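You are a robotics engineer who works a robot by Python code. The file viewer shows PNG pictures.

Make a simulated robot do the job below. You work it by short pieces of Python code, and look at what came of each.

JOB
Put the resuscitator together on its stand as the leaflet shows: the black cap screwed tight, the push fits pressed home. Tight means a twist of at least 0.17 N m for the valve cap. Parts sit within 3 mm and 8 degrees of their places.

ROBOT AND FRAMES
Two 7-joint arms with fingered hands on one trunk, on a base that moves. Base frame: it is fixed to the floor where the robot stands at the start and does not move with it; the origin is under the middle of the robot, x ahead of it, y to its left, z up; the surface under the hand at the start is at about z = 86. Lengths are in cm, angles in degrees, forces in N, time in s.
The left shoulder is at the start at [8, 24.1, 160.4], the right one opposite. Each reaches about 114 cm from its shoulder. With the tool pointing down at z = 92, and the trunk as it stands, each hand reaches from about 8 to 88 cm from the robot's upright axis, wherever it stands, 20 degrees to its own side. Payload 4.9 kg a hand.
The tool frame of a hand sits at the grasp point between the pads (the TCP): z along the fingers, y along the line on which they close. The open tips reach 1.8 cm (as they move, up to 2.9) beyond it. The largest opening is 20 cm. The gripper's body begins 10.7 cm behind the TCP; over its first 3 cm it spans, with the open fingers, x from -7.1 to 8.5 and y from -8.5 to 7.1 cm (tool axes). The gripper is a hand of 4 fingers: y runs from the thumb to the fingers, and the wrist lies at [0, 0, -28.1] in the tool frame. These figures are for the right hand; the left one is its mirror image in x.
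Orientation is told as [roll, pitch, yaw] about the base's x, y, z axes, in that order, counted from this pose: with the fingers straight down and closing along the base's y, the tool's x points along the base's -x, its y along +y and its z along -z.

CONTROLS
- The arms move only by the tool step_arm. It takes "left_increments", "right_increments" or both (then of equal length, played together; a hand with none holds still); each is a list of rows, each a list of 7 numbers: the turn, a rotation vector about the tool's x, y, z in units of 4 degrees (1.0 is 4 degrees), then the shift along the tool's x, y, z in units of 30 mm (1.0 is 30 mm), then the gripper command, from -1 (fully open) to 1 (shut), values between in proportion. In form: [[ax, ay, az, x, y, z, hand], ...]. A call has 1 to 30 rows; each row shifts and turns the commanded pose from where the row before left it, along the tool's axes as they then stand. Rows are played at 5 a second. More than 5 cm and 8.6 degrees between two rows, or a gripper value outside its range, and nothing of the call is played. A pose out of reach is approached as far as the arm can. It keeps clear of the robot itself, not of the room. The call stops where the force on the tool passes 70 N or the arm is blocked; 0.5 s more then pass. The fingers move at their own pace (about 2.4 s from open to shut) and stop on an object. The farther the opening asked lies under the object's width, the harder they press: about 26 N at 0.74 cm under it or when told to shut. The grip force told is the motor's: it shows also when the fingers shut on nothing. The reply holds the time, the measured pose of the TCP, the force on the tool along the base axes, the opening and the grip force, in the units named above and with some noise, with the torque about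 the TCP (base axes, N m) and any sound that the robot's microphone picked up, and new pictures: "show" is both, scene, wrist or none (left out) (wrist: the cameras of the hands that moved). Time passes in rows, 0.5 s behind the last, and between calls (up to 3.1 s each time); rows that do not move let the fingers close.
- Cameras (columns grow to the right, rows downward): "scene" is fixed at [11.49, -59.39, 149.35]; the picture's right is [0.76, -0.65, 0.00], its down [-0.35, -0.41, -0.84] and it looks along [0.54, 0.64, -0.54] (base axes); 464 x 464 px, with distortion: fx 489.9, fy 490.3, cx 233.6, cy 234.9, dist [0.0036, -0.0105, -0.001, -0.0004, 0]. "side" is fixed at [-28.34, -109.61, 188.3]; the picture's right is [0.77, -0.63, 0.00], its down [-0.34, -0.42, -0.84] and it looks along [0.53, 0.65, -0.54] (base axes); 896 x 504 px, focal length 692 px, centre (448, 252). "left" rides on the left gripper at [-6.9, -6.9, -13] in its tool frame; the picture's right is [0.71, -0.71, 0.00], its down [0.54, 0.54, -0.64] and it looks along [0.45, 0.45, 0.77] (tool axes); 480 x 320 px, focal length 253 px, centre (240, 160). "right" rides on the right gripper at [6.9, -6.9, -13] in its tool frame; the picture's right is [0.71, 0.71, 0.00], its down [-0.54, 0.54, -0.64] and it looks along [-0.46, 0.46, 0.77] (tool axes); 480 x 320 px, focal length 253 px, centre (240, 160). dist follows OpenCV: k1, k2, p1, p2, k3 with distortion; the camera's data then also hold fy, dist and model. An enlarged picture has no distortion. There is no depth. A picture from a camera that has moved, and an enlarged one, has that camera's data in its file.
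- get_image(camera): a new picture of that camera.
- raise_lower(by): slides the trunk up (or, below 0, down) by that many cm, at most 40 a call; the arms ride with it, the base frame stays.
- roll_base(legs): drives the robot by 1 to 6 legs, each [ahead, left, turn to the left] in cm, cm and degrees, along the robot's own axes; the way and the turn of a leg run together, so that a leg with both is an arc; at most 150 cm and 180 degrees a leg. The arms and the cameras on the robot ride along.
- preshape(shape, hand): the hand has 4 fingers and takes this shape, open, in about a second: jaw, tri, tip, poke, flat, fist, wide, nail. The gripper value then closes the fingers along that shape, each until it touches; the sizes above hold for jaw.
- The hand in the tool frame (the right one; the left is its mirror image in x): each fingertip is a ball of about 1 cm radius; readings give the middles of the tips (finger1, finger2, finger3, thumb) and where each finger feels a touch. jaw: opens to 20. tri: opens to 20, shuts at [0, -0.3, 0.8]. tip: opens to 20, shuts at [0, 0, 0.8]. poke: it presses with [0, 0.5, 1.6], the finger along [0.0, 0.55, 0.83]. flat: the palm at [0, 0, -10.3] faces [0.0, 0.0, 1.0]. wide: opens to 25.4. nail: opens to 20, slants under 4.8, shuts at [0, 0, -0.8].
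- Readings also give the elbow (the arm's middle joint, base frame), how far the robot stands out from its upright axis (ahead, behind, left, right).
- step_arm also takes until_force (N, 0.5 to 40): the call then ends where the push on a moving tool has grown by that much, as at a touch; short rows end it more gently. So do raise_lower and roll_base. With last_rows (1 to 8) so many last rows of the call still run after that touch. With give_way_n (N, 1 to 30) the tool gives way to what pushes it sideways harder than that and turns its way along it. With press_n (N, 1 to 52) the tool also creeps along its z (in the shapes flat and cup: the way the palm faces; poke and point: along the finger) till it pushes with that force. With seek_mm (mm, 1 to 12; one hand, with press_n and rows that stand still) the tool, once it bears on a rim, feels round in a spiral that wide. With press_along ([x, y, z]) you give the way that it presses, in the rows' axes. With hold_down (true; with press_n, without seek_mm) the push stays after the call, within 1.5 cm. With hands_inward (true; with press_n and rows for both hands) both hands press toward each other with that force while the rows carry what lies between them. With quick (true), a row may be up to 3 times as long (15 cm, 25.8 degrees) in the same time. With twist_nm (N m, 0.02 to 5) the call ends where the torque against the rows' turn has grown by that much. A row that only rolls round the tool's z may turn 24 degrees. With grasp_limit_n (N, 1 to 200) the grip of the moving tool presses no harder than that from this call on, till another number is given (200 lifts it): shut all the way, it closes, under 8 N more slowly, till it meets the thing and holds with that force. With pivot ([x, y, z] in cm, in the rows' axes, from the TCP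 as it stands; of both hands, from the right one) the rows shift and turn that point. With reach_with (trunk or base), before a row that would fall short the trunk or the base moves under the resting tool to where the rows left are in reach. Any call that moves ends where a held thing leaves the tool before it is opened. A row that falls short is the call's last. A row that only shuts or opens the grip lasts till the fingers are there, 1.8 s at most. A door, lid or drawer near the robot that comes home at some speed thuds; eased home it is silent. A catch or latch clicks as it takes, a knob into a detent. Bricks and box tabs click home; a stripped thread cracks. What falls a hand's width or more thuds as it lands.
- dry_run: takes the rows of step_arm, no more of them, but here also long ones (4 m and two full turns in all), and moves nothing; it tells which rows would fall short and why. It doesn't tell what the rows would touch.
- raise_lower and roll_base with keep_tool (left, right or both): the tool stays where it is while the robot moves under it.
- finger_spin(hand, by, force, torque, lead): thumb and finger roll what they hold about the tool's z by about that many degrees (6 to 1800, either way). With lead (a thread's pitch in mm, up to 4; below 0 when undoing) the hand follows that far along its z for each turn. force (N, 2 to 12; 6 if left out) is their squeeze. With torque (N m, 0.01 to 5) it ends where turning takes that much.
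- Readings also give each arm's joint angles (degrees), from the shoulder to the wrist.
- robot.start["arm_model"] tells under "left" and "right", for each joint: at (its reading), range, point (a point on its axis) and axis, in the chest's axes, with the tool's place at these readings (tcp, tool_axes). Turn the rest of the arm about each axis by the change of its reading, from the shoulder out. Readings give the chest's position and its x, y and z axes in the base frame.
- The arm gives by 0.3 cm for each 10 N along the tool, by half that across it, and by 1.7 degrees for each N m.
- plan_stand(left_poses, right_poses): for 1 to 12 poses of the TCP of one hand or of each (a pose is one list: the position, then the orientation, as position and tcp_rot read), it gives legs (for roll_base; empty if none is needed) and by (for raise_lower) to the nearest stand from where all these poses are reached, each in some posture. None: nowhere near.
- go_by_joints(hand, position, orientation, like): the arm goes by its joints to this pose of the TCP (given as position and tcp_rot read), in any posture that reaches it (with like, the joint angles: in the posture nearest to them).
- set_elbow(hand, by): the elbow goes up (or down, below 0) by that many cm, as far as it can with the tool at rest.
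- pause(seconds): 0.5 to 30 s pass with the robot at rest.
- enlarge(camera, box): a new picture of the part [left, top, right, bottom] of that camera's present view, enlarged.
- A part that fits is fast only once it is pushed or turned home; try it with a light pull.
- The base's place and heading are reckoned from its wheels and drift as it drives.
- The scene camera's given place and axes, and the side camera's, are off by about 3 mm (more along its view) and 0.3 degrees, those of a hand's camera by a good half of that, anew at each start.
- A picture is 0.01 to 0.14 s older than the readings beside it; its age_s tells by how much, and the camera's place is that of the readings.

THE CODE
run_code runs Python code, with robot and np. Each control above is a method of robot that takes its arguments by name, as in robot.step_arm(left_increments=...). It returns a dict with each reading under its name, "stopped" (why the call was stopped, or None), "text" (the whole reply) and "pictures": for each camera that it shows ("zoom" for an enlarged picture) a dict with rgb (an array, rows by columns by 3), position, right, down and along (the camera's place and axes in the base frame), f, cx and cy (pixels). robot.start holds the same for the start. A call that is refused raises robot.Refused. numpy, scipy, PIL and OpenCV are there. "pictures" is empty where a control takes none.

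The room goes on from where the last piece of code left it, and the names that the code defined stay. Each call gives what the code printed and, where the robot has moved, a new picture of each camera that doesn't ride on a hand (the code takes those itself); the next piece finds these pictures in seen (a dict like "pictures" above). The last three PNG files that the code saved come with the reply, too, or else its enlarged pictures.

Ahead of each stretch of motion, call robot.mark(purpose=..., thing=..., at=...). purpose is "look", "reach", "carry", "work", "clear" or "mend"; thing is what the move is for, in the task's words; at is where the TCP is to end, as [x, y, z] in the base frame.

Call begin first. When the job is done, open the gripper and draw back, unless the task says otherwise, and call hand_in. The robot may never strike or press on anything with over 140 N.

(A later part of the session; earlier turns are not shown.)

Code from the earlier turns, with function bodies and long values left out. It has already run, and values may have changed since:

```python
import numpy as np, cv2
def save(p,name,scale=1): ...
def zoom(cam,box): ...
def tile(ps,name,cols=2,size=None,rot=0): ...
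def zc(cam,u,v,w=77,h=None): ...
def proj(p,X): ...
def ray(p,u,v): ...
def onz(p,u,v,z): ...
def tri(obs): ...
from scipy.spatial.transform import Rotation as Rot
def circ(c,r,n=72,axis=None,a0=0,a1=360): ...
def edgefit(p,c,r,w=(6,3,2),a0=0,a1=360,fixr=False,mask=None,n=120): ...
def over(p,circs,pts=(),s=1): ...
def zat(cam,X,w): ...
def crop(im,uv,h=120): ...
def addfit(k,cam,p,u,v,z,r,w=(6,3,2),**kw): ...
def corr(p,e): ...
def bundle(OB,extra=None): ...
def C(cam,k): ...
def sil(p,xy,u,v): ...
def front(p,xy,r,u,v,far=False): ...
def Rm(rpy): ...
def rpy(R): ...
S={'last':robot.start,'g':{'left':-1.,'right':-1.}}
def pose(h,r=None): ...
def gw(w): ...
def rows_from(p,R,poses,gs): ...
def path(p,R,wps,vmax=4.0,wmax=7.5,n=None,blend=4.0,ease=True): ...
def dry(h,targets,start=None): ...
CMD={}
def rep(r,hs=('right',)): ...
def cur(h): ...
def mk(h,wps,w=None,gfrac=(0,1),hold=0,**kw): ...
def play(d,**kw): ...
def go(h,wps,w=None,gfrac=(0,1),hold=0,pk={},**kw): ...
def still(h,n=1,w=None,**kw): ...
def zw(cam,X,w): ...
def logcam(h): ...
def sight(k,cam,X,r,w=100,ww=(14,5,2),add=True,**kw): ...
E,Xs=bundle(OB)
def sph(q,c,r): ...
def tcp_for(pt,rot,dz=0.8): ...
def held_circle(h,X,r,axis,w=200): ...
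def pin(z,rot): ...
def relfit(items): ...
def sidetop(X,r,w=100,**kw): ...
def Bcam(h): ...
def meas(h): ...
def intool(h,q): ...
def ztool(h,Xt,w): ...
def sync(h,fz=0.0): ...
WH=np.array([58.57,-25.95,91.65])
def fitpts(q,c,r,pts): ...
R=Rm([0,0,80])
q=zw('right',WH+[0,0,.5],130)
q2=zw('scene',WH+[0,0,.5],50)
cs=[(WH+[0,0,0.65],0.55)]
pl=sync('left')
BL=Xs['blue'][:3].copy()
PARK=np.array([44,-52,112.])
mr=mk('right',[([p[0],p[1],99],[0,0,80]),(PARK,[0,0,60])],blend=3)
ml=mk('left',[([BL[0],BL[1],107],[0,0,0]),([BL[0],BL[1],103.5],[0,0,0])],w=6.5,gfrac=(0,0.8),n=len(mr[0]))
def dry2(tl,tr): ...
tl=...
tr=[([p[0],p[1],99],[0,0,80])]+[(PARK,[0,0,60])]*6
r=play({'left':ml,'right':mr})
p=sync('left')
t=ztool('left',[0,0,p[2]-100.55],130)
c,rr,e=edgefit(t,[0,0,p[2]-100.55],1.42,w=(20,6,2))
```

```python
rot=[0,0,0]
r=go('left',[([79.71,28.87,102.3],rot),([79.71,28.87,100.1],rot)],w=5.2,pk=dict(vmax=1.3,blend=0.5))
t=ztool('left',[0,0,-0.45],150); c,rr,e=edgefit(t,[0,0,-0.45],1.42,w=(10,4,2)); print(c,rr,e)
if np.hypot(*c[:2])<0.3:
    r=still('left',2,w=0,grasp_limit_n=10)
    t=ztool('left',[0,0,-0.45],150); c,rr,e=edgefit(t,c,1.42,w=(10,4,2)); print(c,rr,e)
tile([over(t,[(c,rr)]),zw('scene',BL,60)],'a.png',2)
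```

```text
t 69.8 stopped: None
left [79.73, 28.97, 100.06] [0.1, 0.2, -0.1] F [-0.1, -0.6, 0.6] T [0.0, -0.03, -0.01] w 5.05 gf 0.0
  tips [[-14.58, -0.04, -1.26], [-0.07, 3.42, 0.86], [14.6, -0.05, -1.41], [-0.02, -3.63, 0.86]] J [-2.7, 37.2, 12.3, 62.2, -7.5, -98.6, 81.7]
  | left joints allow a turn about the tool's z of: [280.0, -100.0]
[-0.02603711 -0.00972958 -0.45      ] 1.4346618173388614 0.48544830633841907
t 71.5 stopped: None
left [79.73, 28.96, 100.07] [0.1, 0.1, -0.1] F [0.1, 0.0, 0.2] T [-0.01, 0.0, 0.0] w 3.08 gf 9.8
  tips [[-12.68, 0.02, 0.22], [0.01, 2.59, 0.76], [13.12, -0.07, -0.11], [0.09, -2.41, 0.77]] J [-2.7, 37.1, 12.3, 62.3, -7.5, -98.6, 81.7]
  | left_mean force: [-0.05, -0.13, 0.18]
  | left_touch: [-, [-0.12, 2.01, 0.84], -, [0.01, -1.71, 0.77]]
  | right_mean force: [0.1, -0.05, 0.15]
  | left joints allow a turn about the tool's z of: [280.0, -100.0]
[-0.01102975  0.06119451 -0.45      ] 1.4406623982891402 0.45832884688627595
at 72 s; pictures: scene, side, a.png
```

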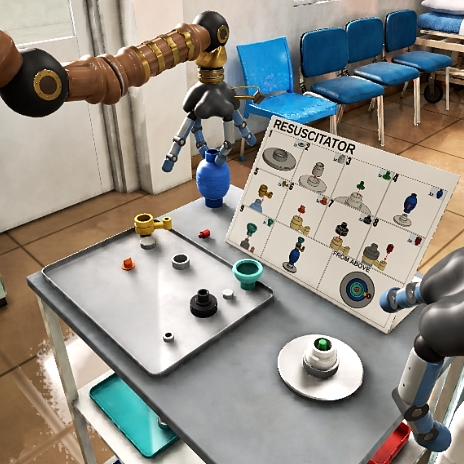

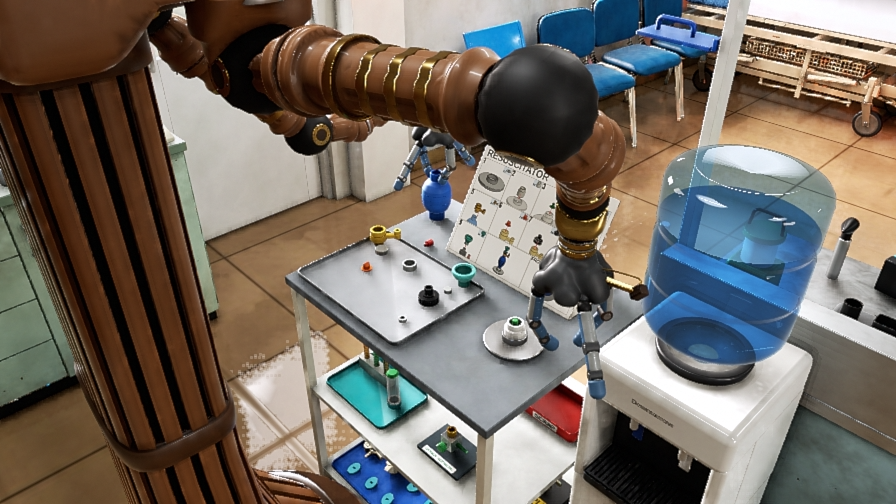

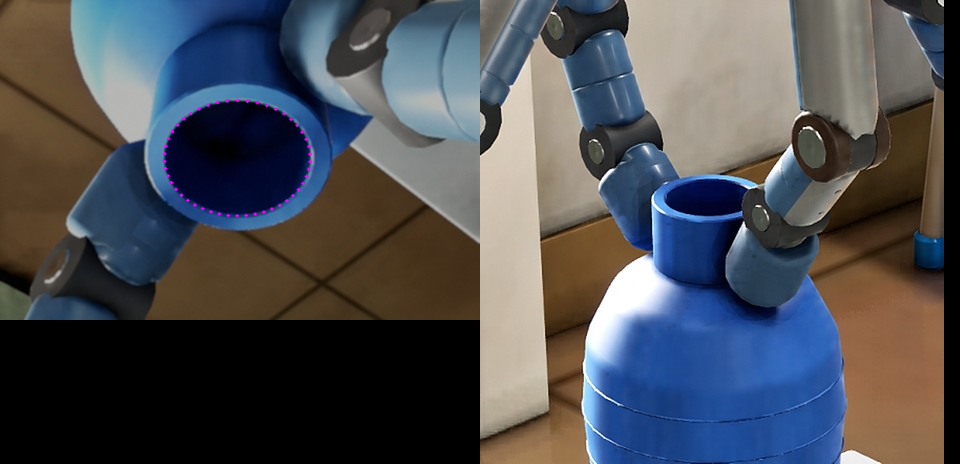

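```python
p=sync('left'); bt=np.array([-0.01,0.09,14.0])
tgt=np.array([WH[0],WH[1],92.25])-Rm(rot)@bt
robot.mark(purpose='carry',thing='blue bag',at=[float(tgt[0]),float(tgt[1]),104.4])
m=mk('left',[([p[0],p[1],106],rot),([64,22,109],rot),([tgt[0],tgt[1]+4,109],rot),([tgt[0],tgt[1],108.3],rot),(tgt,rot)],vmax=3.0,blend=2.5); print(len(m[0]))
r=play({'left':m}); print(r['left_elbow'])
p=sync('left'); R=meas('left')[1]; print(p,tgt)
D=p+R@bt
q2=zw('scene',WH+[0,0,1],60); q3=zw('scene',WH+[0,0,7],130); q=zw('left',WH+[0,0,1],130); q4=zw('right',WH+[0,0,1],100); q5=zw('side',WH+[0,0,1],100)
cs=[(WH,1.89),(D,2.35)]
tile([over(q2,cs),over(q3,cs+[(p+R@[0,0.07,-0.5],1.42)]),over(q5,cs)[:,200:680],over(q,cs),over(q4,cs)],'a.png',3)
```

```text
28
t 77.9 stopped: None
left [58.79, -26.17, 106.15] [0.0, -0.1, 0.0] F [-0.2, 0.3, -1.6] T [-0.02, -0.01, -0.02] w 3.08 gf 9.6
  tips [[-12.68, 0.02, 0.22], [0.01, 2.59, 0.76], [11.61, -0.02, 0.74], [0.09, -2.41, 0.77]] J [-79.9, 58.2, 77.3, 70.7, -55.9, -89.8, 102.8]
  | left_touch: [-, [-0.12, 1.99, 0.8], -, [-0.01, -1.75, 0.89]]
  | left joints allow a turn about the tool's z of: [300.0, -70.0]
[18.55, -12.98, 136.92]
[ 58.76437575 -26.05582966 106.25494872] [ 58.56 -26.04 106.25]
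at 78 s; pictures: scene, side, a.png
```

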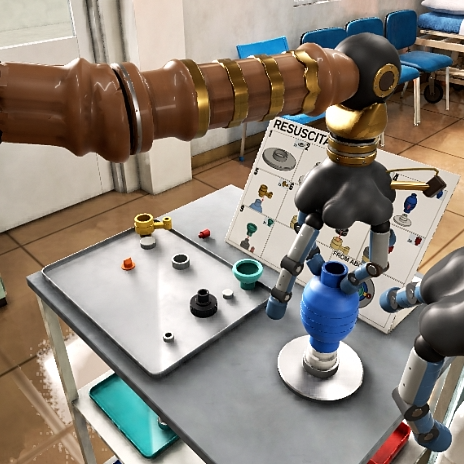

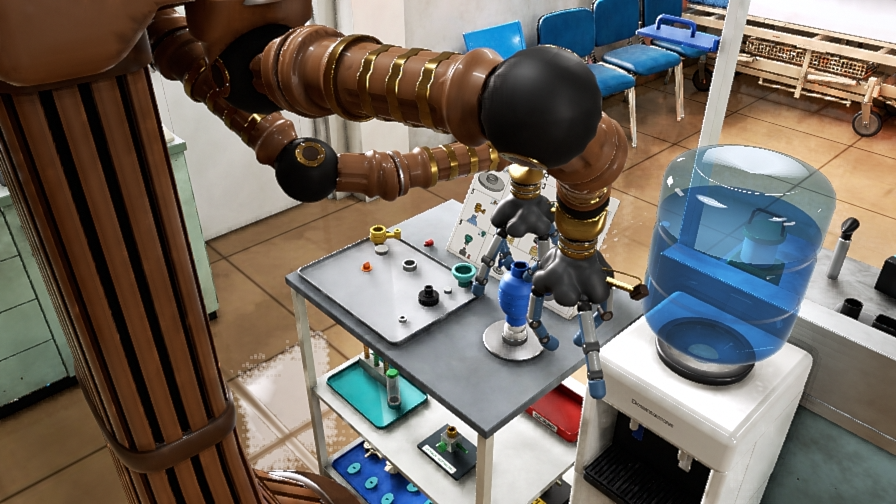

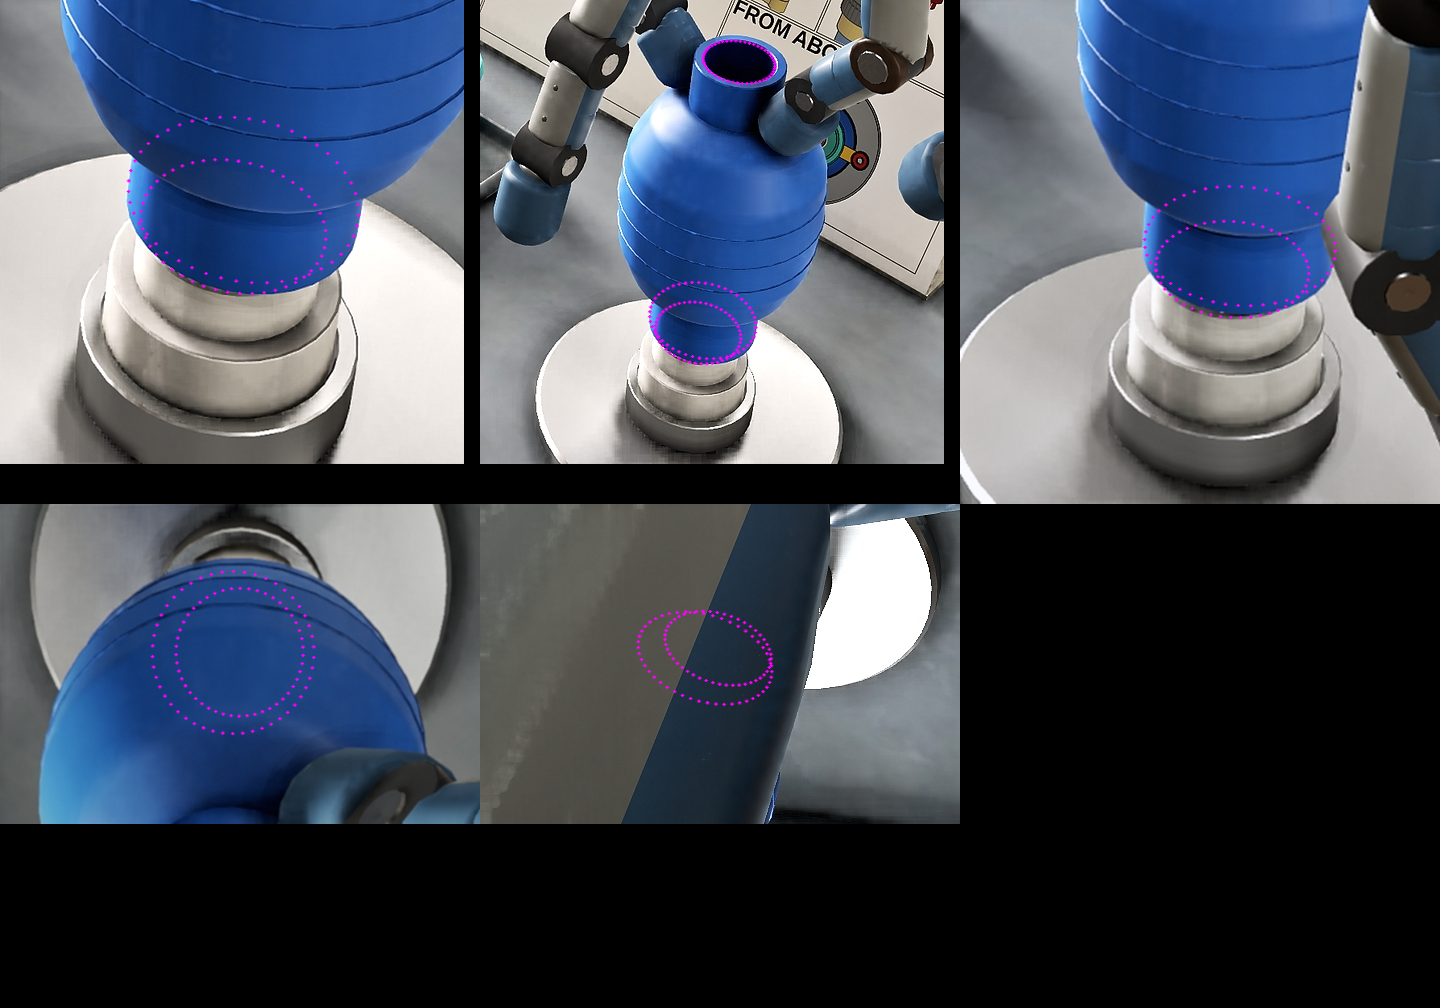

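```python
a2,ra,e3=edgefit(q2,D,2.35,w=(4,2),a0=135,a1=300); print(a2-D,ra,e3)
a2,ra,e3=edgefit(q2,D,2.35,w=(4,2),a0=135,a1=300,fixr=True); print(a2-D,ra,e3)
SH=WH-[0,0,1.3]
b2,rb,e4=edgefit(q2,SH,1.89,w=(4,2),a0=135,a1=300,fixr=True); print(b2-SH,rb,e4)
top=p+R@[0,0.07,-0.5]
qs=zw('scene',top,50); ct,rt,e=edgefit(qs,top,1.42,w=(6,3,2)); print('top scene',ct-top,rt,e)
ql=zw('left',top,150); cl,rl,e=edgefit(ql,top,1.42,w=(10,4,2)); print('top left',cl-top,rl,e)
print('top tri',tri([(qs,*proj(qs,ct)[0]),(ql,*proj(ql,cl)[0])]),top)
qL=zw('left',[58.5,-26,87.1],200); PL=np.array([58.45,-26.0,87.1])
cp,rp,e=edgefit(qL,PL,6.95,w=(8,3,2),a0=225,a1=405); print('plate left',cp,rp,e)
qS=zw('scene',PL,110); cps,rps,e=edgefit(qS,PL,6.95,w=(6,3,2),a0=60,a1=380); print('plate scene',cps,rps,e)
belly=D+[0,0,7.3]
cb,rb_,e=edgefit(qL,belly,4.27,w=(8,3,2),a0=240,a1=390); print('belly left',cb-belly,rb_,e)
tile([over(q2,[(a2,2.35),(b2,1.89)]),over(qL,[(cp,rp),(cb,rb_)],s=1.4),over(qS,[(cps,rps)])],'a.png',3)
```

```text
[-0.19403528 -0.14778726  0.        ] 2.370332142656434 0.19015335149797374
[-0.23575937 -0.1793671   0.        ] 2.35 0.24476715982041738
[-0.09910568 -0.03014318  0.        ] 1.89 0.4125994352406164
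top scene [ 0.08914055 -0.00193647  0.        ] 1.4500602790134625 0.37021245952410115
top left [0.02265537 0.15862639 0.        ] 1.4490784756482595 0.2737034423091419
top tri (array([ 58.83621231, -25.93237343, 106.80072912]), [0.0688728419407871, 0.06887284194077924]) [ 58.7628672  -25.98731982 106.7551528 ]
plate left [ 58.40997593 -25.83512718  87.1       ] 6.854759153495299 0.1655444300824437
plate scene [ 58.34146174 -26.10593991  87.1       ] 6.978311397833307 0.27363105896195294
belly left [ 0.3631693  -0.54025161  0.        ] 3.8994502821622796 0.49471520784942236
at 78 s; pictures: none, as the robot has not moved
```

```python
qL=zw('left',D+[0,0,7],230)
ims=over(qL,[(D+[0,0,z],r_) for z,r_ in [(8.7,4.27),(7.3,4.3),(5.95,4.25)]],s=2)
tile([ims],'a.png',1)
im=np.asarray(qL['rgb']).astype(float)
blue=(im[...,2]-im[...,0])
for v in range(90,260,15):
    row=blue[v]>35; idx=np.where(row)[0]
    if len(idx): 
        uL,uR=idx.min(),idx.max()+1
        # nominal axis column at this row
        zs=np.linspace(0,14,50); uv=proj(qL,D+np.outer(zs,[0,0,1])); u0=np.interp(v,uv[:,1],uv[:,0])
        print(v,uL,uR,(uL+uR)/2,round(u0,1))
print(qL['f'],np.linalg.norm(D+[0,0,7]-qL['position']))
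```

```text
90 158 326 242.0 240.3
105 148 335 241.5 240.2
120 140 342 241.0 240.0
135 136 348 242.0 239.7
150 132 349 240.5 239.5
165 130 317 223.5 239.3
180 129 415 272.0 239.1
195 131 409 270.0 238.8
210 135 407 271.0 238.6
225 142 460 301.0 238.4
240 180 465 322.5 238.2
255 176 470 323.0 238.0
528.6 22.47754108655167
at 78 s; pictures: a.png
```

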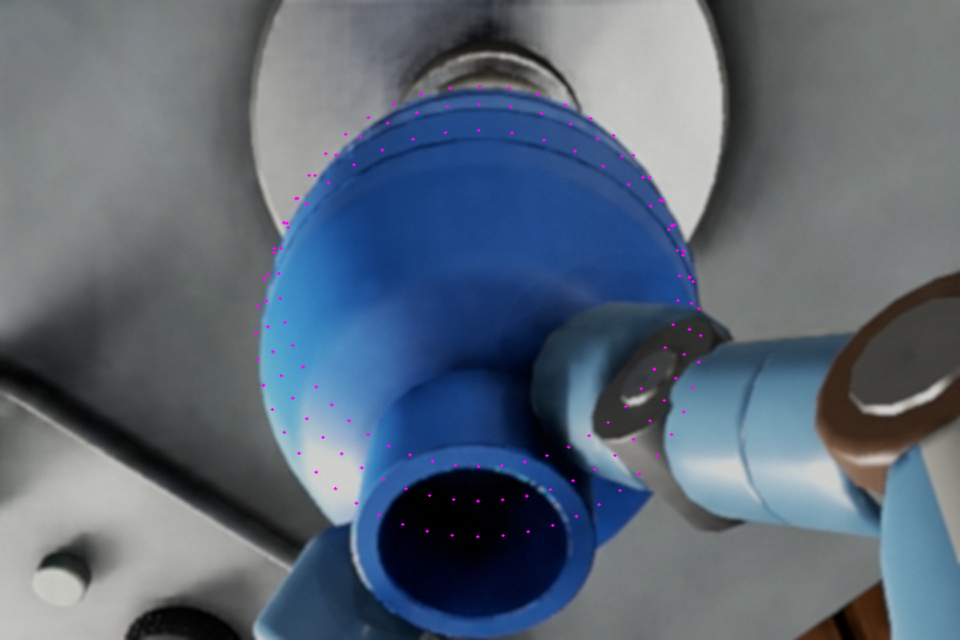

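```python
p,R=CMD['left']; p0=p.copy()
r=go('left',[(p+[-0.03,0.16,-0.15],R),(p+[-0.03,0.16,-2.2],R)],pk=dict(vmax=0.3,ease=False,blend=0.01),until_force=4)
p=sync('left'); print(p-p0)
q2=zw('scene',WH+[0,0,0],60); q5=zw('side',WH+[0,0,0],100)
tile([q2,q5['rgb'][:,200:680]],'a.png',2,1.4)
```

```text
t 80.2 stopped: stopped in row 8 (left hand): the force on the tool changed by as much as was asked; the commanded pose now lies on the row's line, as far along as the tool got
left [58.7, -26.09, 104.47] [0.0, -0.2, 0.0] F [0.2, 0.0, 1.0] T [0.0, 0.02, 0.04] w 3.09 gf 9.9
  tips [[-12.68, 0.02, 0.22], [0.01, 2.59, 0.76], [11.61, -0.02, 0.74], [0.09, -2.41, 0.77]] J [-79.6, 57.1, 77.6, 69.5, -54.9, -88.4, 103.4]
  | left_touch: [-, [-0.04, 1.88, 0.99], -, [0.07, -1.67, 0.85]]
  | left joints allow a turn about the tool's z of: [300.0, -70.0]
  | heard: snap
  | stopped in row 8 (left hand): the force on the tool changed by as much as was asked; the commanded pose now lies on the row's line, as far along as the tool got
[-0.05691104  0.05618482 -1.83686505]
at 80 s; pictures: scene, side, a.png
```

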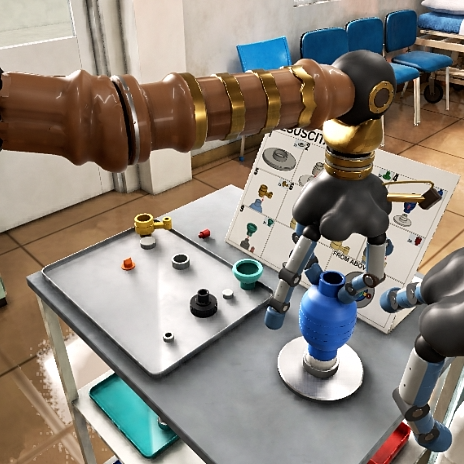

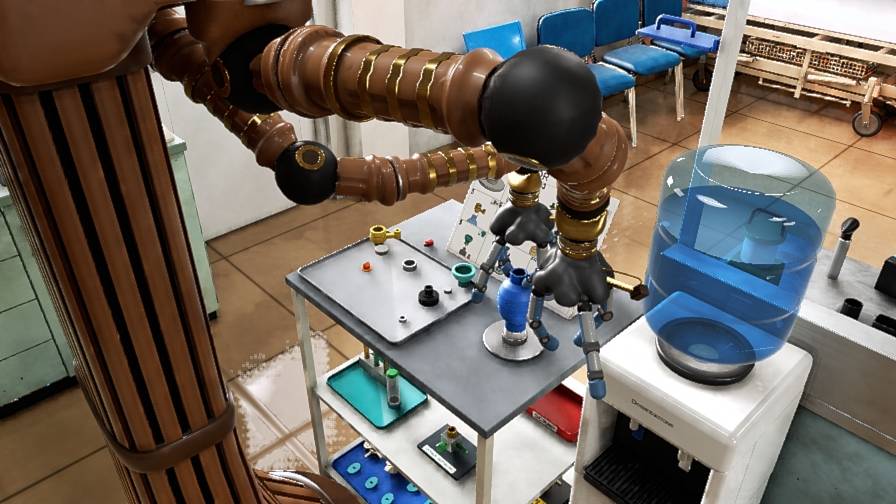

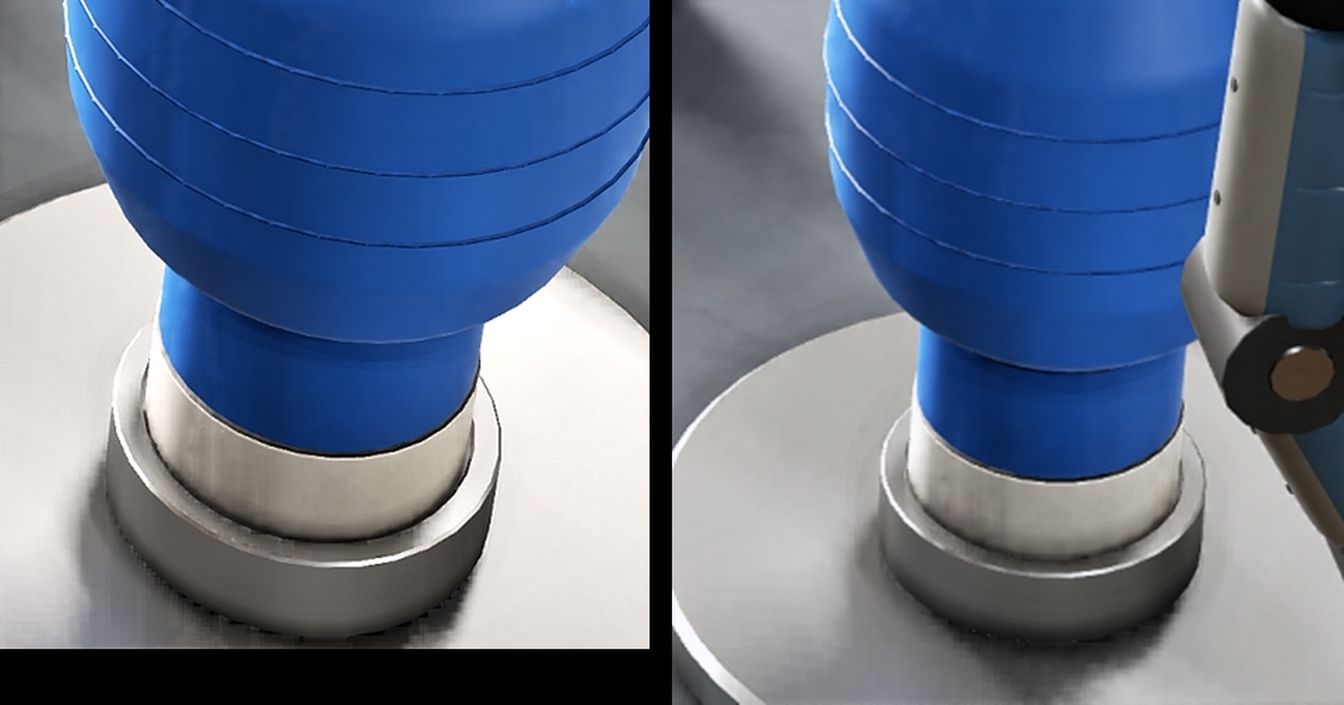

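```python
robot.mark(purpose='work',thing='blue bag',at=[58.7,-26.05,104.4])
r=still('left',5,press_n=14,grasp_limit_n=15)
p=sync('left',r['left_force'][2]); R=Rm([0,0,0]); print(p)
a=zw('scene',WH+[0,0,-1],70)
r=go('left',[(np.r_[p[:2],104.85],R)],pk=dict(vmax=0.25,ease=False))
b=zw('scene',WH+[0,0,-1],70)
tile([a,b],'a.png',2,1.4)
```

```text
t 81.4 stopped: None
left [58.67, -26.06, 104.35] [0.3, -0.4, 0.0] F [-0.8, 1.3, 12.1] T [0.26, -0.02, 0.05] w 3.11 gf 15.3
  tips [[-12.68, 0.02, 0.22], [0.0, 2.46, 0.8], [11.61, -0.02, 0.74], [0.09, -2.41, 0.77]] J [-79.3, 57.0, 77.3, 68.8, -55.2, -88.2, 103.8]
  | left_mean force: [-0.87, 0.89, 10.23]
  | left_touch: [-, [-0.25, 2.16, 1.4], -, [-0.04, -1.77, 0.78]]
  | right_mean force: [0.27, 0.04, 0.1]
  | left joints allow a turn about the tool's z of: [300.0, -70.0]
[ 58.70066804 -26.02614637 103.87552061]
t 82.6 stopped: None
left [58.56, -25.93, 104.76] [-0.2, 0.4, 0.0] F [0.4, 1.5, -2.0] T [0.04, -0.05, 0.0] w 3.1 gf 15.1
  tips [[-12.68, 0.02, 0.22], [-0.03, 2.55, 0.74], [11.61, -0.02, 0.74], [0.09, -2.41, 0.77]] J [-79.3, 57.3, 77.5, 69.6, -54.7, -89.1, 103.0]
  | left_touch: [-, [-0.17, 1.85, 1.06], -, [0.03, -1.7, 0.73]]
  | left joints allow a turn about the tool's z of: [300.0, -70.0]
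at 83 s; pictures: scene, side, a.png
```

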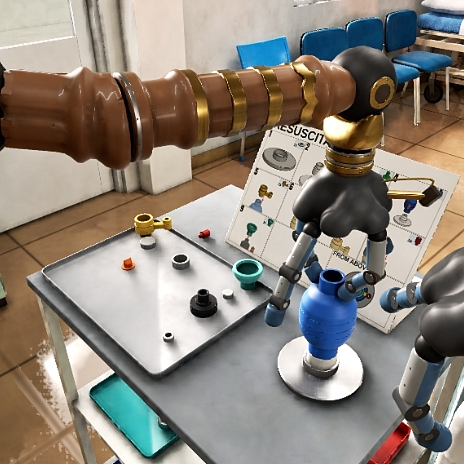

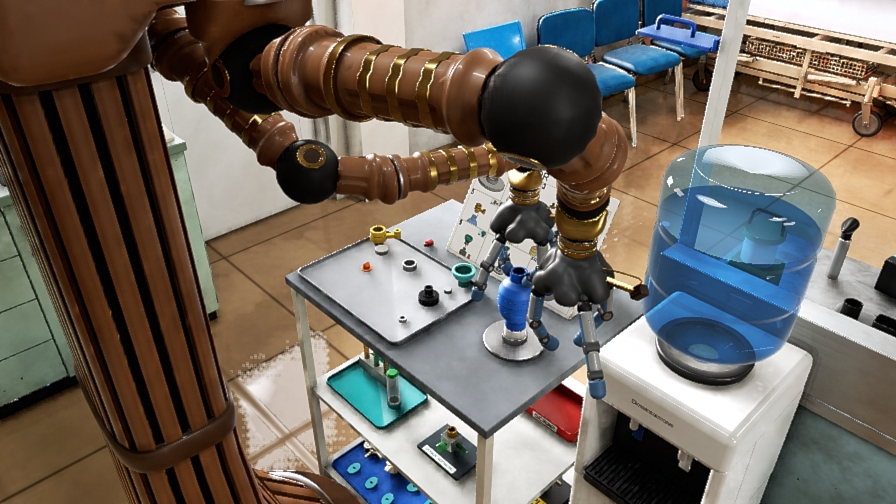

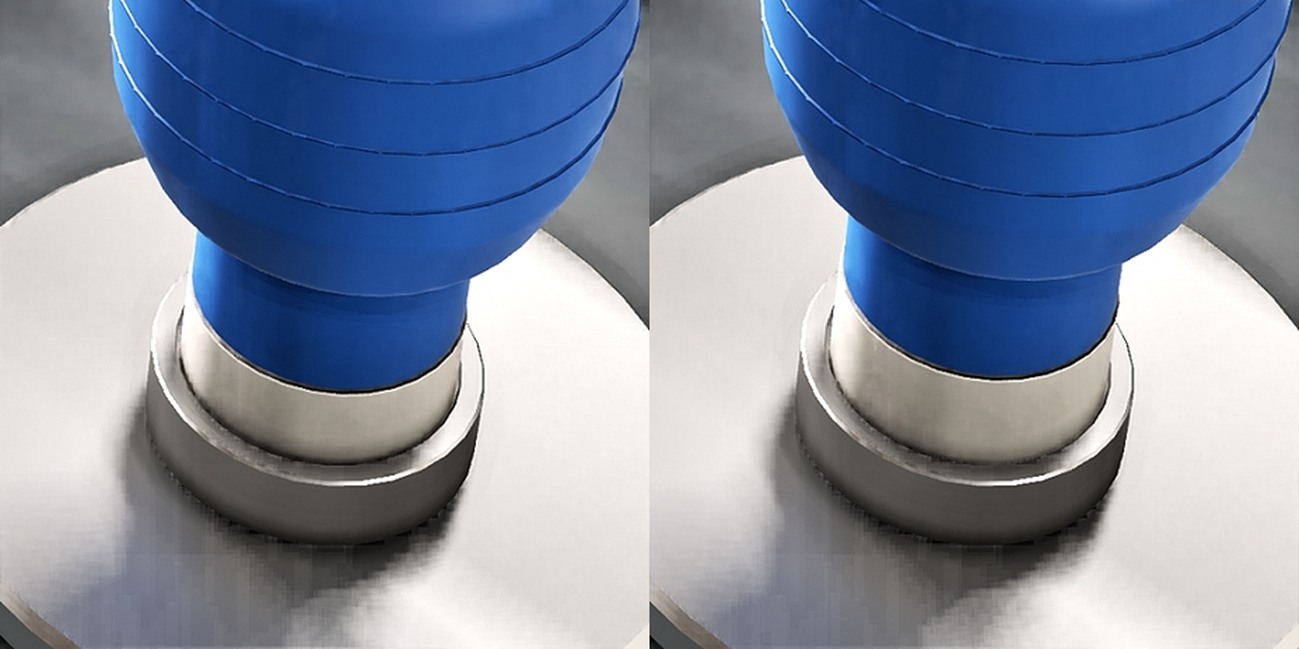

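```python
p=CMD['left'][0]; R=Rm([0,0,0])
robot.mark(purpose='clear',thing='blue bag',at=[58.55,-25.98,109.0])
a=mk('left',[(p+[0,0,-0.45],R)],vmax=0.25,ease=False)
a=(a[0]+[[0]*6+[gw(5.4)]]*3,a[1],gw(5.4))
r=play({'left':a})
YE=Xs['yellow'][:3].copy(); YP=Xs['yport'][:3].copy(); ya=np.degrees(np.arctan2(*(YP-YE)[1::-1])); print(YE,ya)
robot.mark(purpose='reach',thing='yellow valve body',at=[float(YE[0]),float(YE[1]),91.2])
p=CMD['left'][0]
m=mk('left',[([p[0],p[1],109.5],[0,0,0]),([58,-14,109],[0,0,-8]),([YE[0],YE[1]-2,100],[0,0,ya]),([YE[0],YE[1],94.2],[0,0,ya])],w=6.4,gfrac=(0.3,0.7),blend=2.5)
r=play({'left':m})
p=sync('left'); print(p)
im,cY,rY=sight('yellow','left',YE,1.54,w=130,ww=(12,4,2))
im2,cP,rP=sight('yport','left',YP,0.52,w=100,ww=(14,4,2))
BT=np.array([58.55,-26.0,104.85])
im3,cBT,rBT=sight('bagtop','scene',BT,1.45,w=50,ww=(16,5,2),add=False)
tile([im,im2,im3],'a.png',3)
```

```text
t 84.7 stopped: None
left [58.51, -26.02, 104.4] [-0.4, 0.5, 0.0] F [0.2, 0.1, -0.5] T [-0.04, -0.03, 0.01] w 5.38 gf 0.0
  tips [[-14.53, 0.03, -1.26], [0.02, 3.59, 0.82], [14.56, -0.01, -1.22], [0.0, -3.76, 0.71]] J [-79.3, 57.1, 77.6, 69.2, -54.5, -88.8, 103.3]
  | left_mean force: [-0.05, -0.1, -0.01]
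  | right_mean force: [0.2, -0.14, 0.0]
  | left joints allow a turn about the tool's z of: [300.0, -70.0]
[57.77679865 26.92483454 91.20701511] -33.427747826967156
t 89.4 stopped: None
left [57.47, 26.78, 93.86] [-0.6, 0.1, -33.1] F [-0.6, 0.1, 0.2] T [-0.01, -0.01, 0.01] w 6.31 gf 0.0
  tips [[-14.53, 0.03, -1.26], [-0.03, 4.07, 0.75], [14.32, -0.05, -1.17], [0.08, -4.22, 0.77]] J [-63.3, 26.1, 89.0, 99.1, -26.0, -99.1, 27.1]
  | left joints allow a turn about the tool's z of: [220.0, -190.0]
[57.48744777 26.8054767  93.94142267]
yellow left [57.74 27.06 91.21] 1.574 0.5
yport left [62.09 24.14 90.59] 0.521 0.18
bagtop scene [ 58.55 -25.98 104.85] 1.43 0.17
at 89 s; pictures: scene, side, a.png
```

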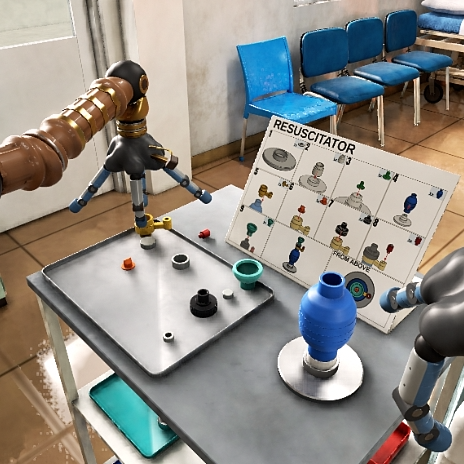

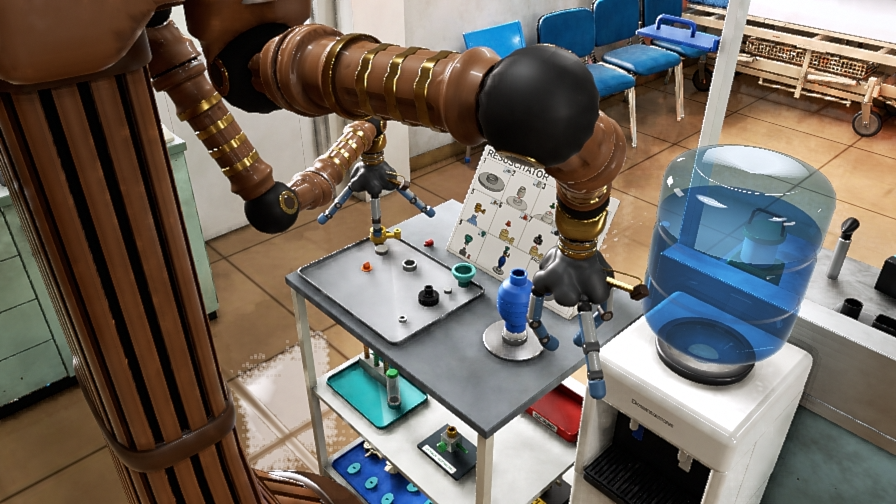

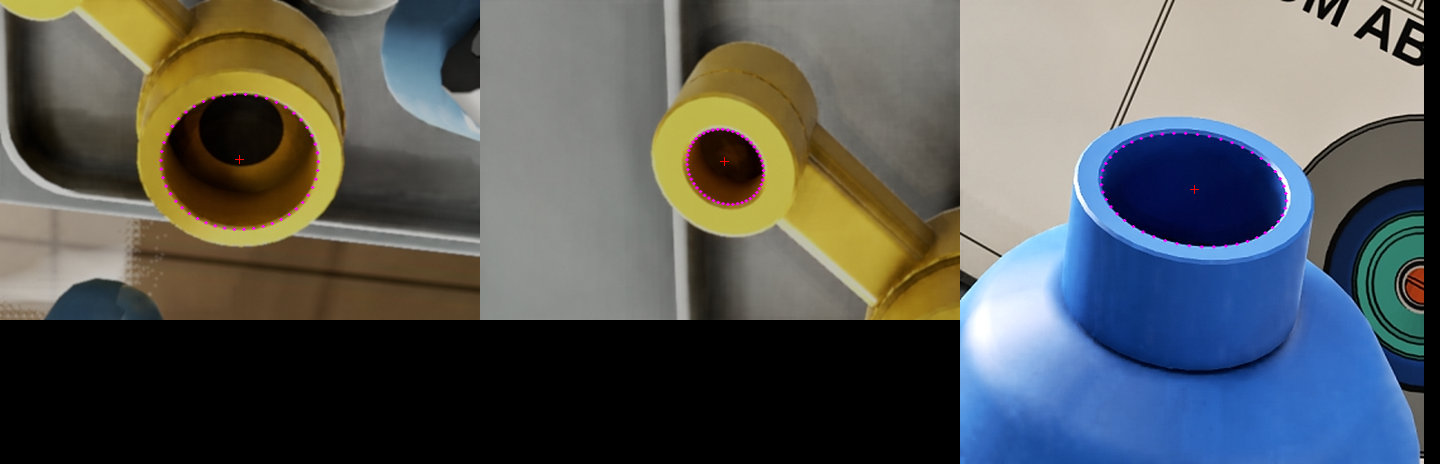

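```python
def resync(h,fz=0.0):
    CMD[h]=None; return sync(h,fz)
resync('left'); rot=[0,0,ya]
r=go('left',[([57.75,27.0,92.8],rot),([57.75,27.0,91.15],rot)],w=5.6,pk=dict(vmax=1.2,blend=0.5))
t=ztool('left',[0,0,0],150); c,rr,e=edgefit(t,[0,0,-0.05],2.03,w=(10,4,2)); print(c,rr,e)
if np.hypot(*c[:2])<0.3:
    r=still('left',2,w=0,grasp_limit_n=10)
    t=ztool('left',[0,0,0],150); c,rr,e=edgefit(t,c,2.03,w=(8,4,2)); print(c,rr,e)
tile([over(t,[(c,rr)]),zw('scene',YE,60)],'a.png',2)
```

```text
t 90.9 stopped: None
left [57.89, 27.06, 90.87] [0.1, 0.1, -33.5] F [0.1, -0.3, -0.4] T [0.01, -0.02, 0.0] w 5.42 gf 0.1
  tips [[-14.53, 0.03, -1.26], [0.04, 3.72, 0.78], [14.32, -0.03, -0.96], [-0.02, -3.72, 0.88]] J [-62.8, 25.2, 89.1, 95.2, -25.1, -95.1, 27.8]
  | left joints allow a turn about the tool's z of: [220.0, -190.0]
[ 0.15376209 -0.06516768 -0.05      ] 2.0380858585358492 0.2497000758943292
t 92.6 stopped: None
left [57.88, 27.06, 90.87] [0.0, 0.1, -33.5] F [-0.4, 0.6, 0.6] T [-0.02, 0.04, -0.01] w 3.91 gf 9.9
  tips [[-12.84, -0.02, -0.02], [-0.01, 2.91, 0.79], [12.82, -0.05, 0.02], [0.01, -2.7, 0.81]] J [-62.8, 25.2, 89.1, 95.2, -25.1, -95.1, 27.8]
  | left_mean force: [-0.25, 0.07, 0.25]
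  | left_touch: [-, [-0.13, 2.17, 0.99], -, [0.0, -2.13, 1.05]]
  | right_mean force: [-0.04, 0.01, 0.18]
  | left joints allow a turn about the tool's z of: [220.0, -190.0]
[ 0.09751479  0.11178773 -0.05      ] 2.06182827725711 0.5731643913089375
at 93 s; pictures: scene, side, a.png
```

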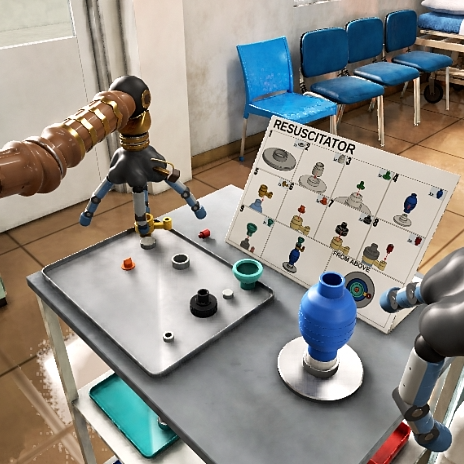

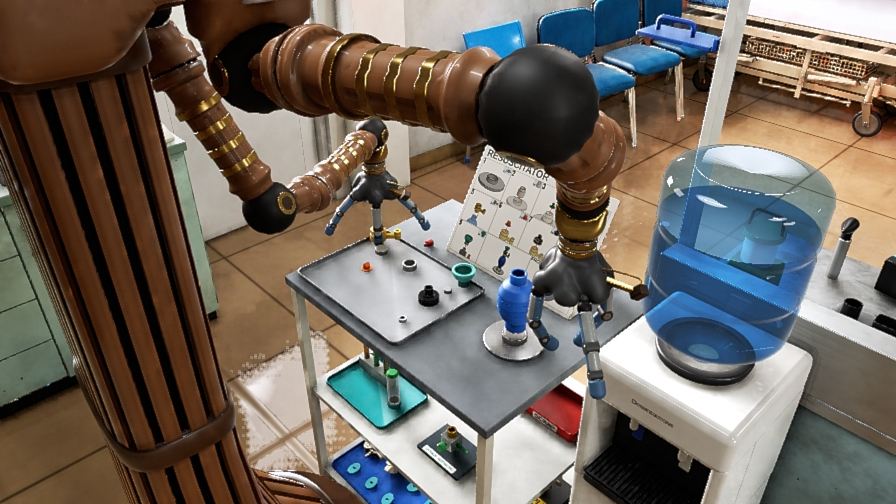

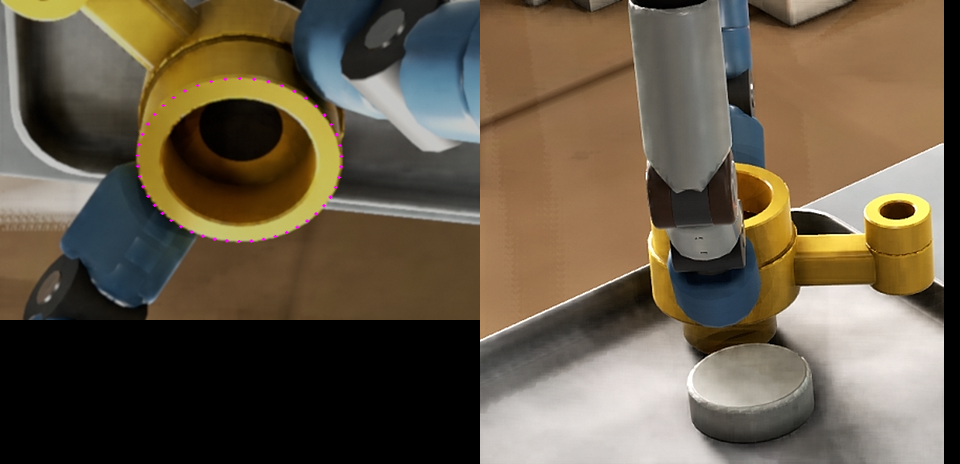

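```python
p=sync('left'); BT=np.array([58.55,-25.98,104.85])
rot=[0,0,-180]; yt=np.array([0.02,0.08,4.52])
tgt=BT+[0,0,0.65]-Rm(rot)@yt
robot.mark(purpose='carry',thing='yellow valve body',at=[float(tgt[0]),float(tgt[1]),107.8])
m=mk('left',[([p[0],p[1],96],[0,0,ya]),([57.8,8,107],[0,0,-105]),([58,-14,113.5],[0,0,-175]),([tgt[0],tgt[1],113],rot),(tgt,rot)],vmax=3.2,wmax=8.2,blend=2.5); print(len(m[0]))
print(robot.dry_run(left_increments=m[0])['text'])
r=play({'left':m}); print(r['left_elbow'])
p=sync('left'); R=meas('left')[1]; print(p,tgt)
D=p+R@yt
q2=zw('scene',BT+[0,0,2],70); q=zw('left',BT+[0,0,2],170)
cs=[(BT,1.85),(D,1.36),(D+[0,0,4.85],2.03),(D+[0,0,1.65],2.17)]
tile([over(q2,cs,s=1.5),over(q,cs,s=1.6)],'a.png',2)
```

```text
26
every row is in reach
left fingertips at the last pose, as now bent (base frame): [[45.3, -25.8, 110.1], [58.1, -28.8, 109.3], [70.9, -25.9, 110.2], [58.1, -23.2, 109.3]]
t 98.6 stopped: None
left [58.06, -25.85, 110.11] [0.0, 0.2, 179.8] F [-0.1, -0.4, -0.9] T [0.03, -0.01, -0.01] w 3.87 gf 9.7
  tips [[-11.52, 0.03, 0.69], [-0.01, 2.91, 0.79], [11.55, -0.02, 0.54], [0.01, -2.7, 0.81]] J [-79.2, 53.6, 66.3, 75.4, -48.3, -99.0, -75.0]
  | left_touch: [-, [-0.07, 2.18, 0.94], -, [-0.01, -2.09, 0.97]]
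  | left joints allow a turn about the tool's z of: [120.0, -250.0]
[18.67, -11.61, 134.48]
[ 58.02527621 -25.78387309 110.15781072] [ 58.53 -25.9  110.02]
at 99 s; pictures: scene, side, a.png
```

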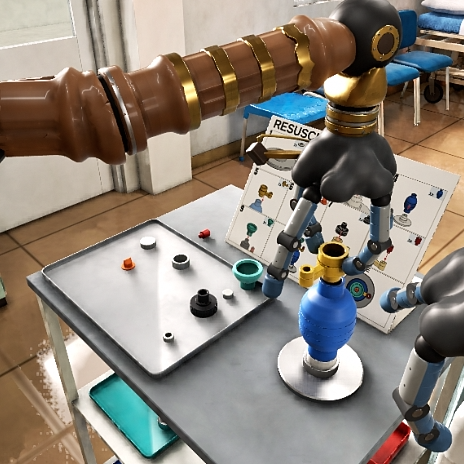

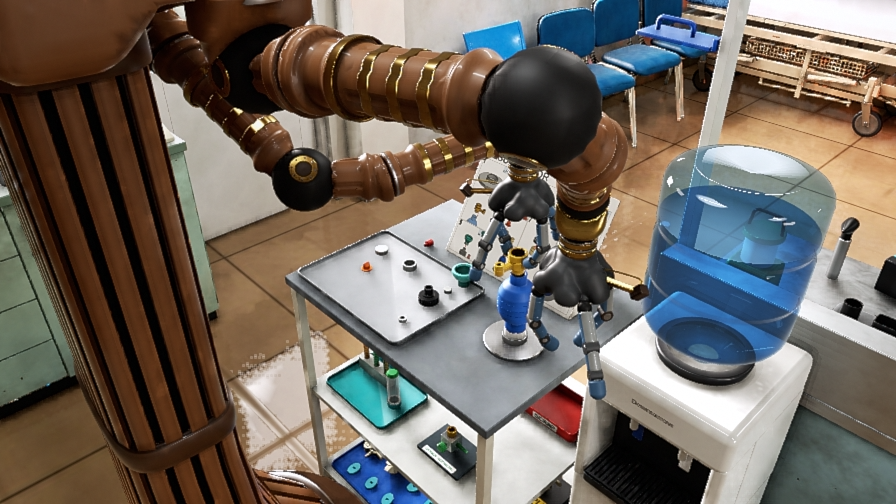

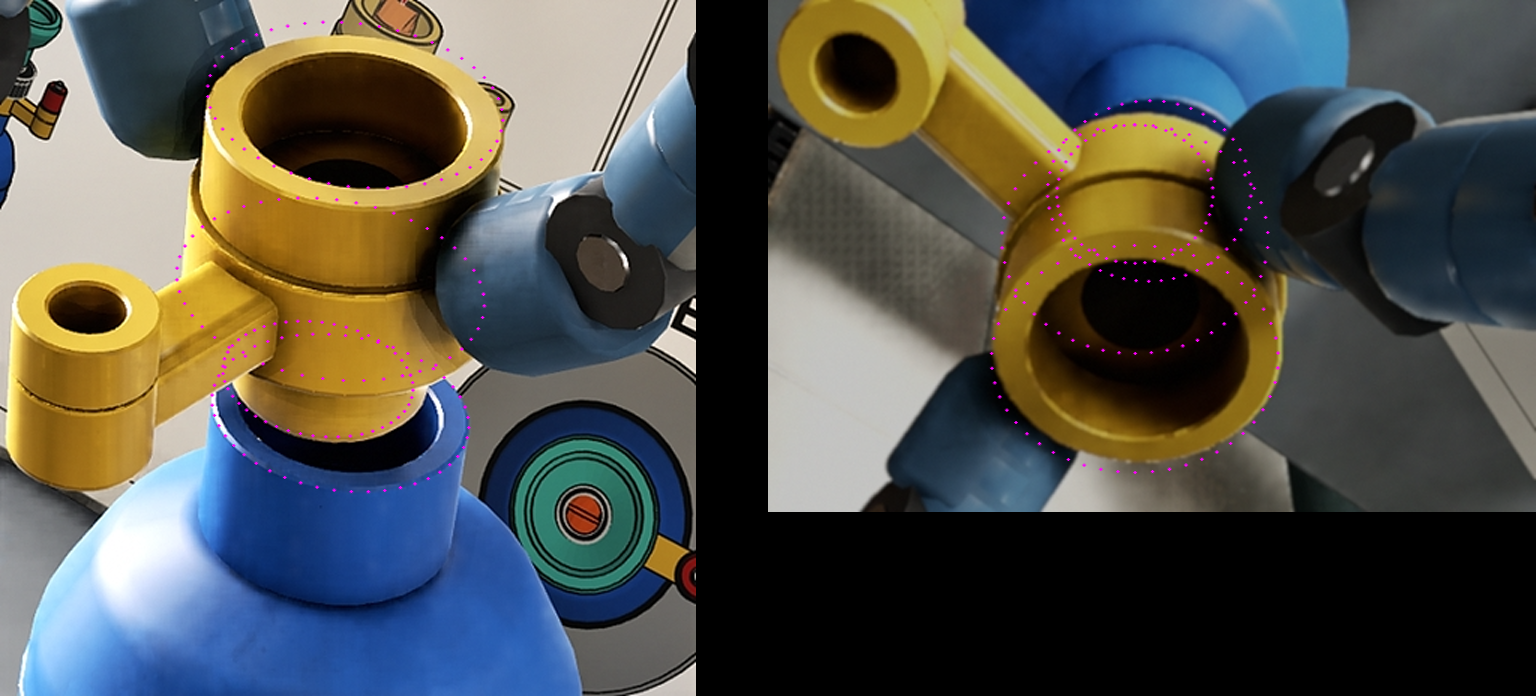

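```python
def fitp(q,c,r,pts,s=1.0,o=(0,0),**kw):
    c=fitpts(q,np.array(c,float),r,(np.array(pts,float)-o)/s)
    c,_,e=edgefit(q,c,r,w=(2.5,1.5),fixr=True,**kw); return c,e
T0=D+[0,0,4.6]; Pt=T0+[-5.2,0,-0.62]
tS,e1=fitp(q2,T0,2.03,[(207,105),(350,36),(500,135),(370,207),(260,175)],1.5)
pS,e2=fitp(q2,Pt,0.97,[(13,305),(85,264),(160,308),(90,353)],1.5)
fS,e3=fitp(q2,D,1.36,[(240,400),(280,432),(340,441),(395,428),(420,400)],1.5,a0=140,a1=290)
nS,e4=fitp(q2,BT,1.85,[(212,420),(260,468),(340,490),(420,478),(466,430)],1.5,a0=130,a1=310)
tL,e5=fitp(q,T0,2.03,[(996,340),(1138,230),(1280,340),(1138,462)],1.6,(768,0))
pL,e6=fitp(q,Pt,0.97,[(781,70),(860,-3),(932,75),(860,146)],1.6,(768,0))
nL,e7=fitp(q,BT,1.85,[(1110,107),(1150,98),(1190,103),(1220,120)],1.6,(768,0),a0=105,a1=165)
print(np.round([e1,e2,e3,e4,e5,e6,e7],2))
d,res=relfit([(q2,T0,tS,Pt,pS),(q,T0,tL,Pt,pL)]); v=Pt+d-T0; print('port-top',v,np.linalg.norm(v),res)
d,res=relfit([(q2,T0,tS,BT,nS),(q,T0,tL,BT,nL)]); w=BT+d-T0; print('neck-top',w,res)
print('scene: foot-top',fS-tS,' neck-foot',nS-fS, 'top',tS,tL)
tile([over(q2,[(tS,2.03),(pS,.97),(fS,1.36),(nS,1.85)],s=1.5),over(q,[(tL,2.03),(pL,.97),(nL,1.85)],s=1.6)],'a.png',2)
```

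```text
[1.02 0.73 0.47 0.14 0.61 0.55 0.21]
port-top [-5.20977501  0.17208265 -0.84882068] 5.281274908652145 [-0.00528877  0.00212957  0.00099175  0.00509394]
neck-top [ 0.53209842 -0.06458652 -5.42016989] [ 0.03576153 -0.02043591 -0.00966707 -0.0399722 ]
scene: foot-top [-0.03285147 -0.12598269 -4.6       ]  neck-foot [ 0.47897678  0.03889785 -0.7878913 ] top [ 58.10519114 -25.89257739 110.2378913 ] [ 58.03973907 -25.80901893 110.2378913 ]
at 99 s; pictures: a.png
```

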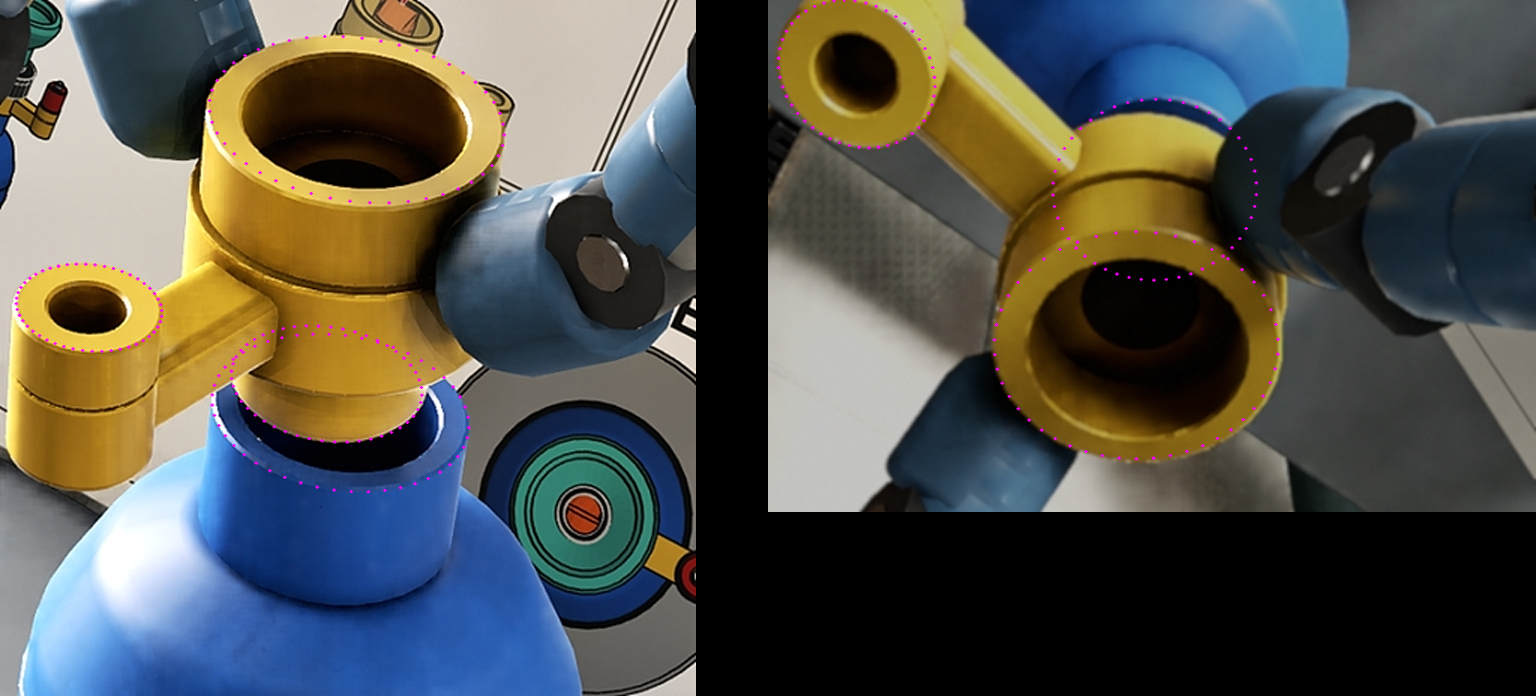

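```python
p,R=CMD['left']; p0=p.copy(); R2=Rot.from_euler('y',2.3,degrees=True).as_matrix()@R
sh=np.array([0.50,-0.09,0])
r=go('left',[(p+sh+[0,0,-0.25],R2)],pk=dict(n=3,ease=False))
q2=zw('scene',BT+[0,0,2],70)
Dn=np.array([BT[0],BT[1],105.2])
fS,e3=edgefit(q2,Dn,1.36,w=(6,3,1.5),fixr=True,a0=150,a1=280)[::2]
print('foot-neck (scene, foot at 105.2)',fS-nS,e3)
tile([over(q2,[(fS,1.36),(nS,1.85)],s=1.5),over(zw('left',BT+[0,0,2],170),[],s=1.6)],'a.png',2)
```

```text
t 99.6 stopped: None
left [58.68, -25.88, 109.97] [0.0, -2.2, 179.9] F [0.3, -0.6, -0.3] T [0.0, 0.03, -0.02] w 3.87 gf 9.9
  tips [[-11.52, 0.03, 0.69], [-0.01, 2.91, 0.79], [11.55, -0.02, 0.54], [0.01, -2.7, 0.81]] J [-76.8, 54.9, 66.3, 72.3, -48.4, -99.8, -75.1]
  | left_touch: [-, [-0.11, 2.23, 0.95], -, [0.03, -2.09, 1.03]]
  | left joints allow a turn about the tool's z of: [120.0, -250.0]
foot-neck (scene, foot at 105.2) [0.16032722 0.16145026 0.35      ] 0.26029736054450264
at 100 s; pictures: scene, side, a.png
```

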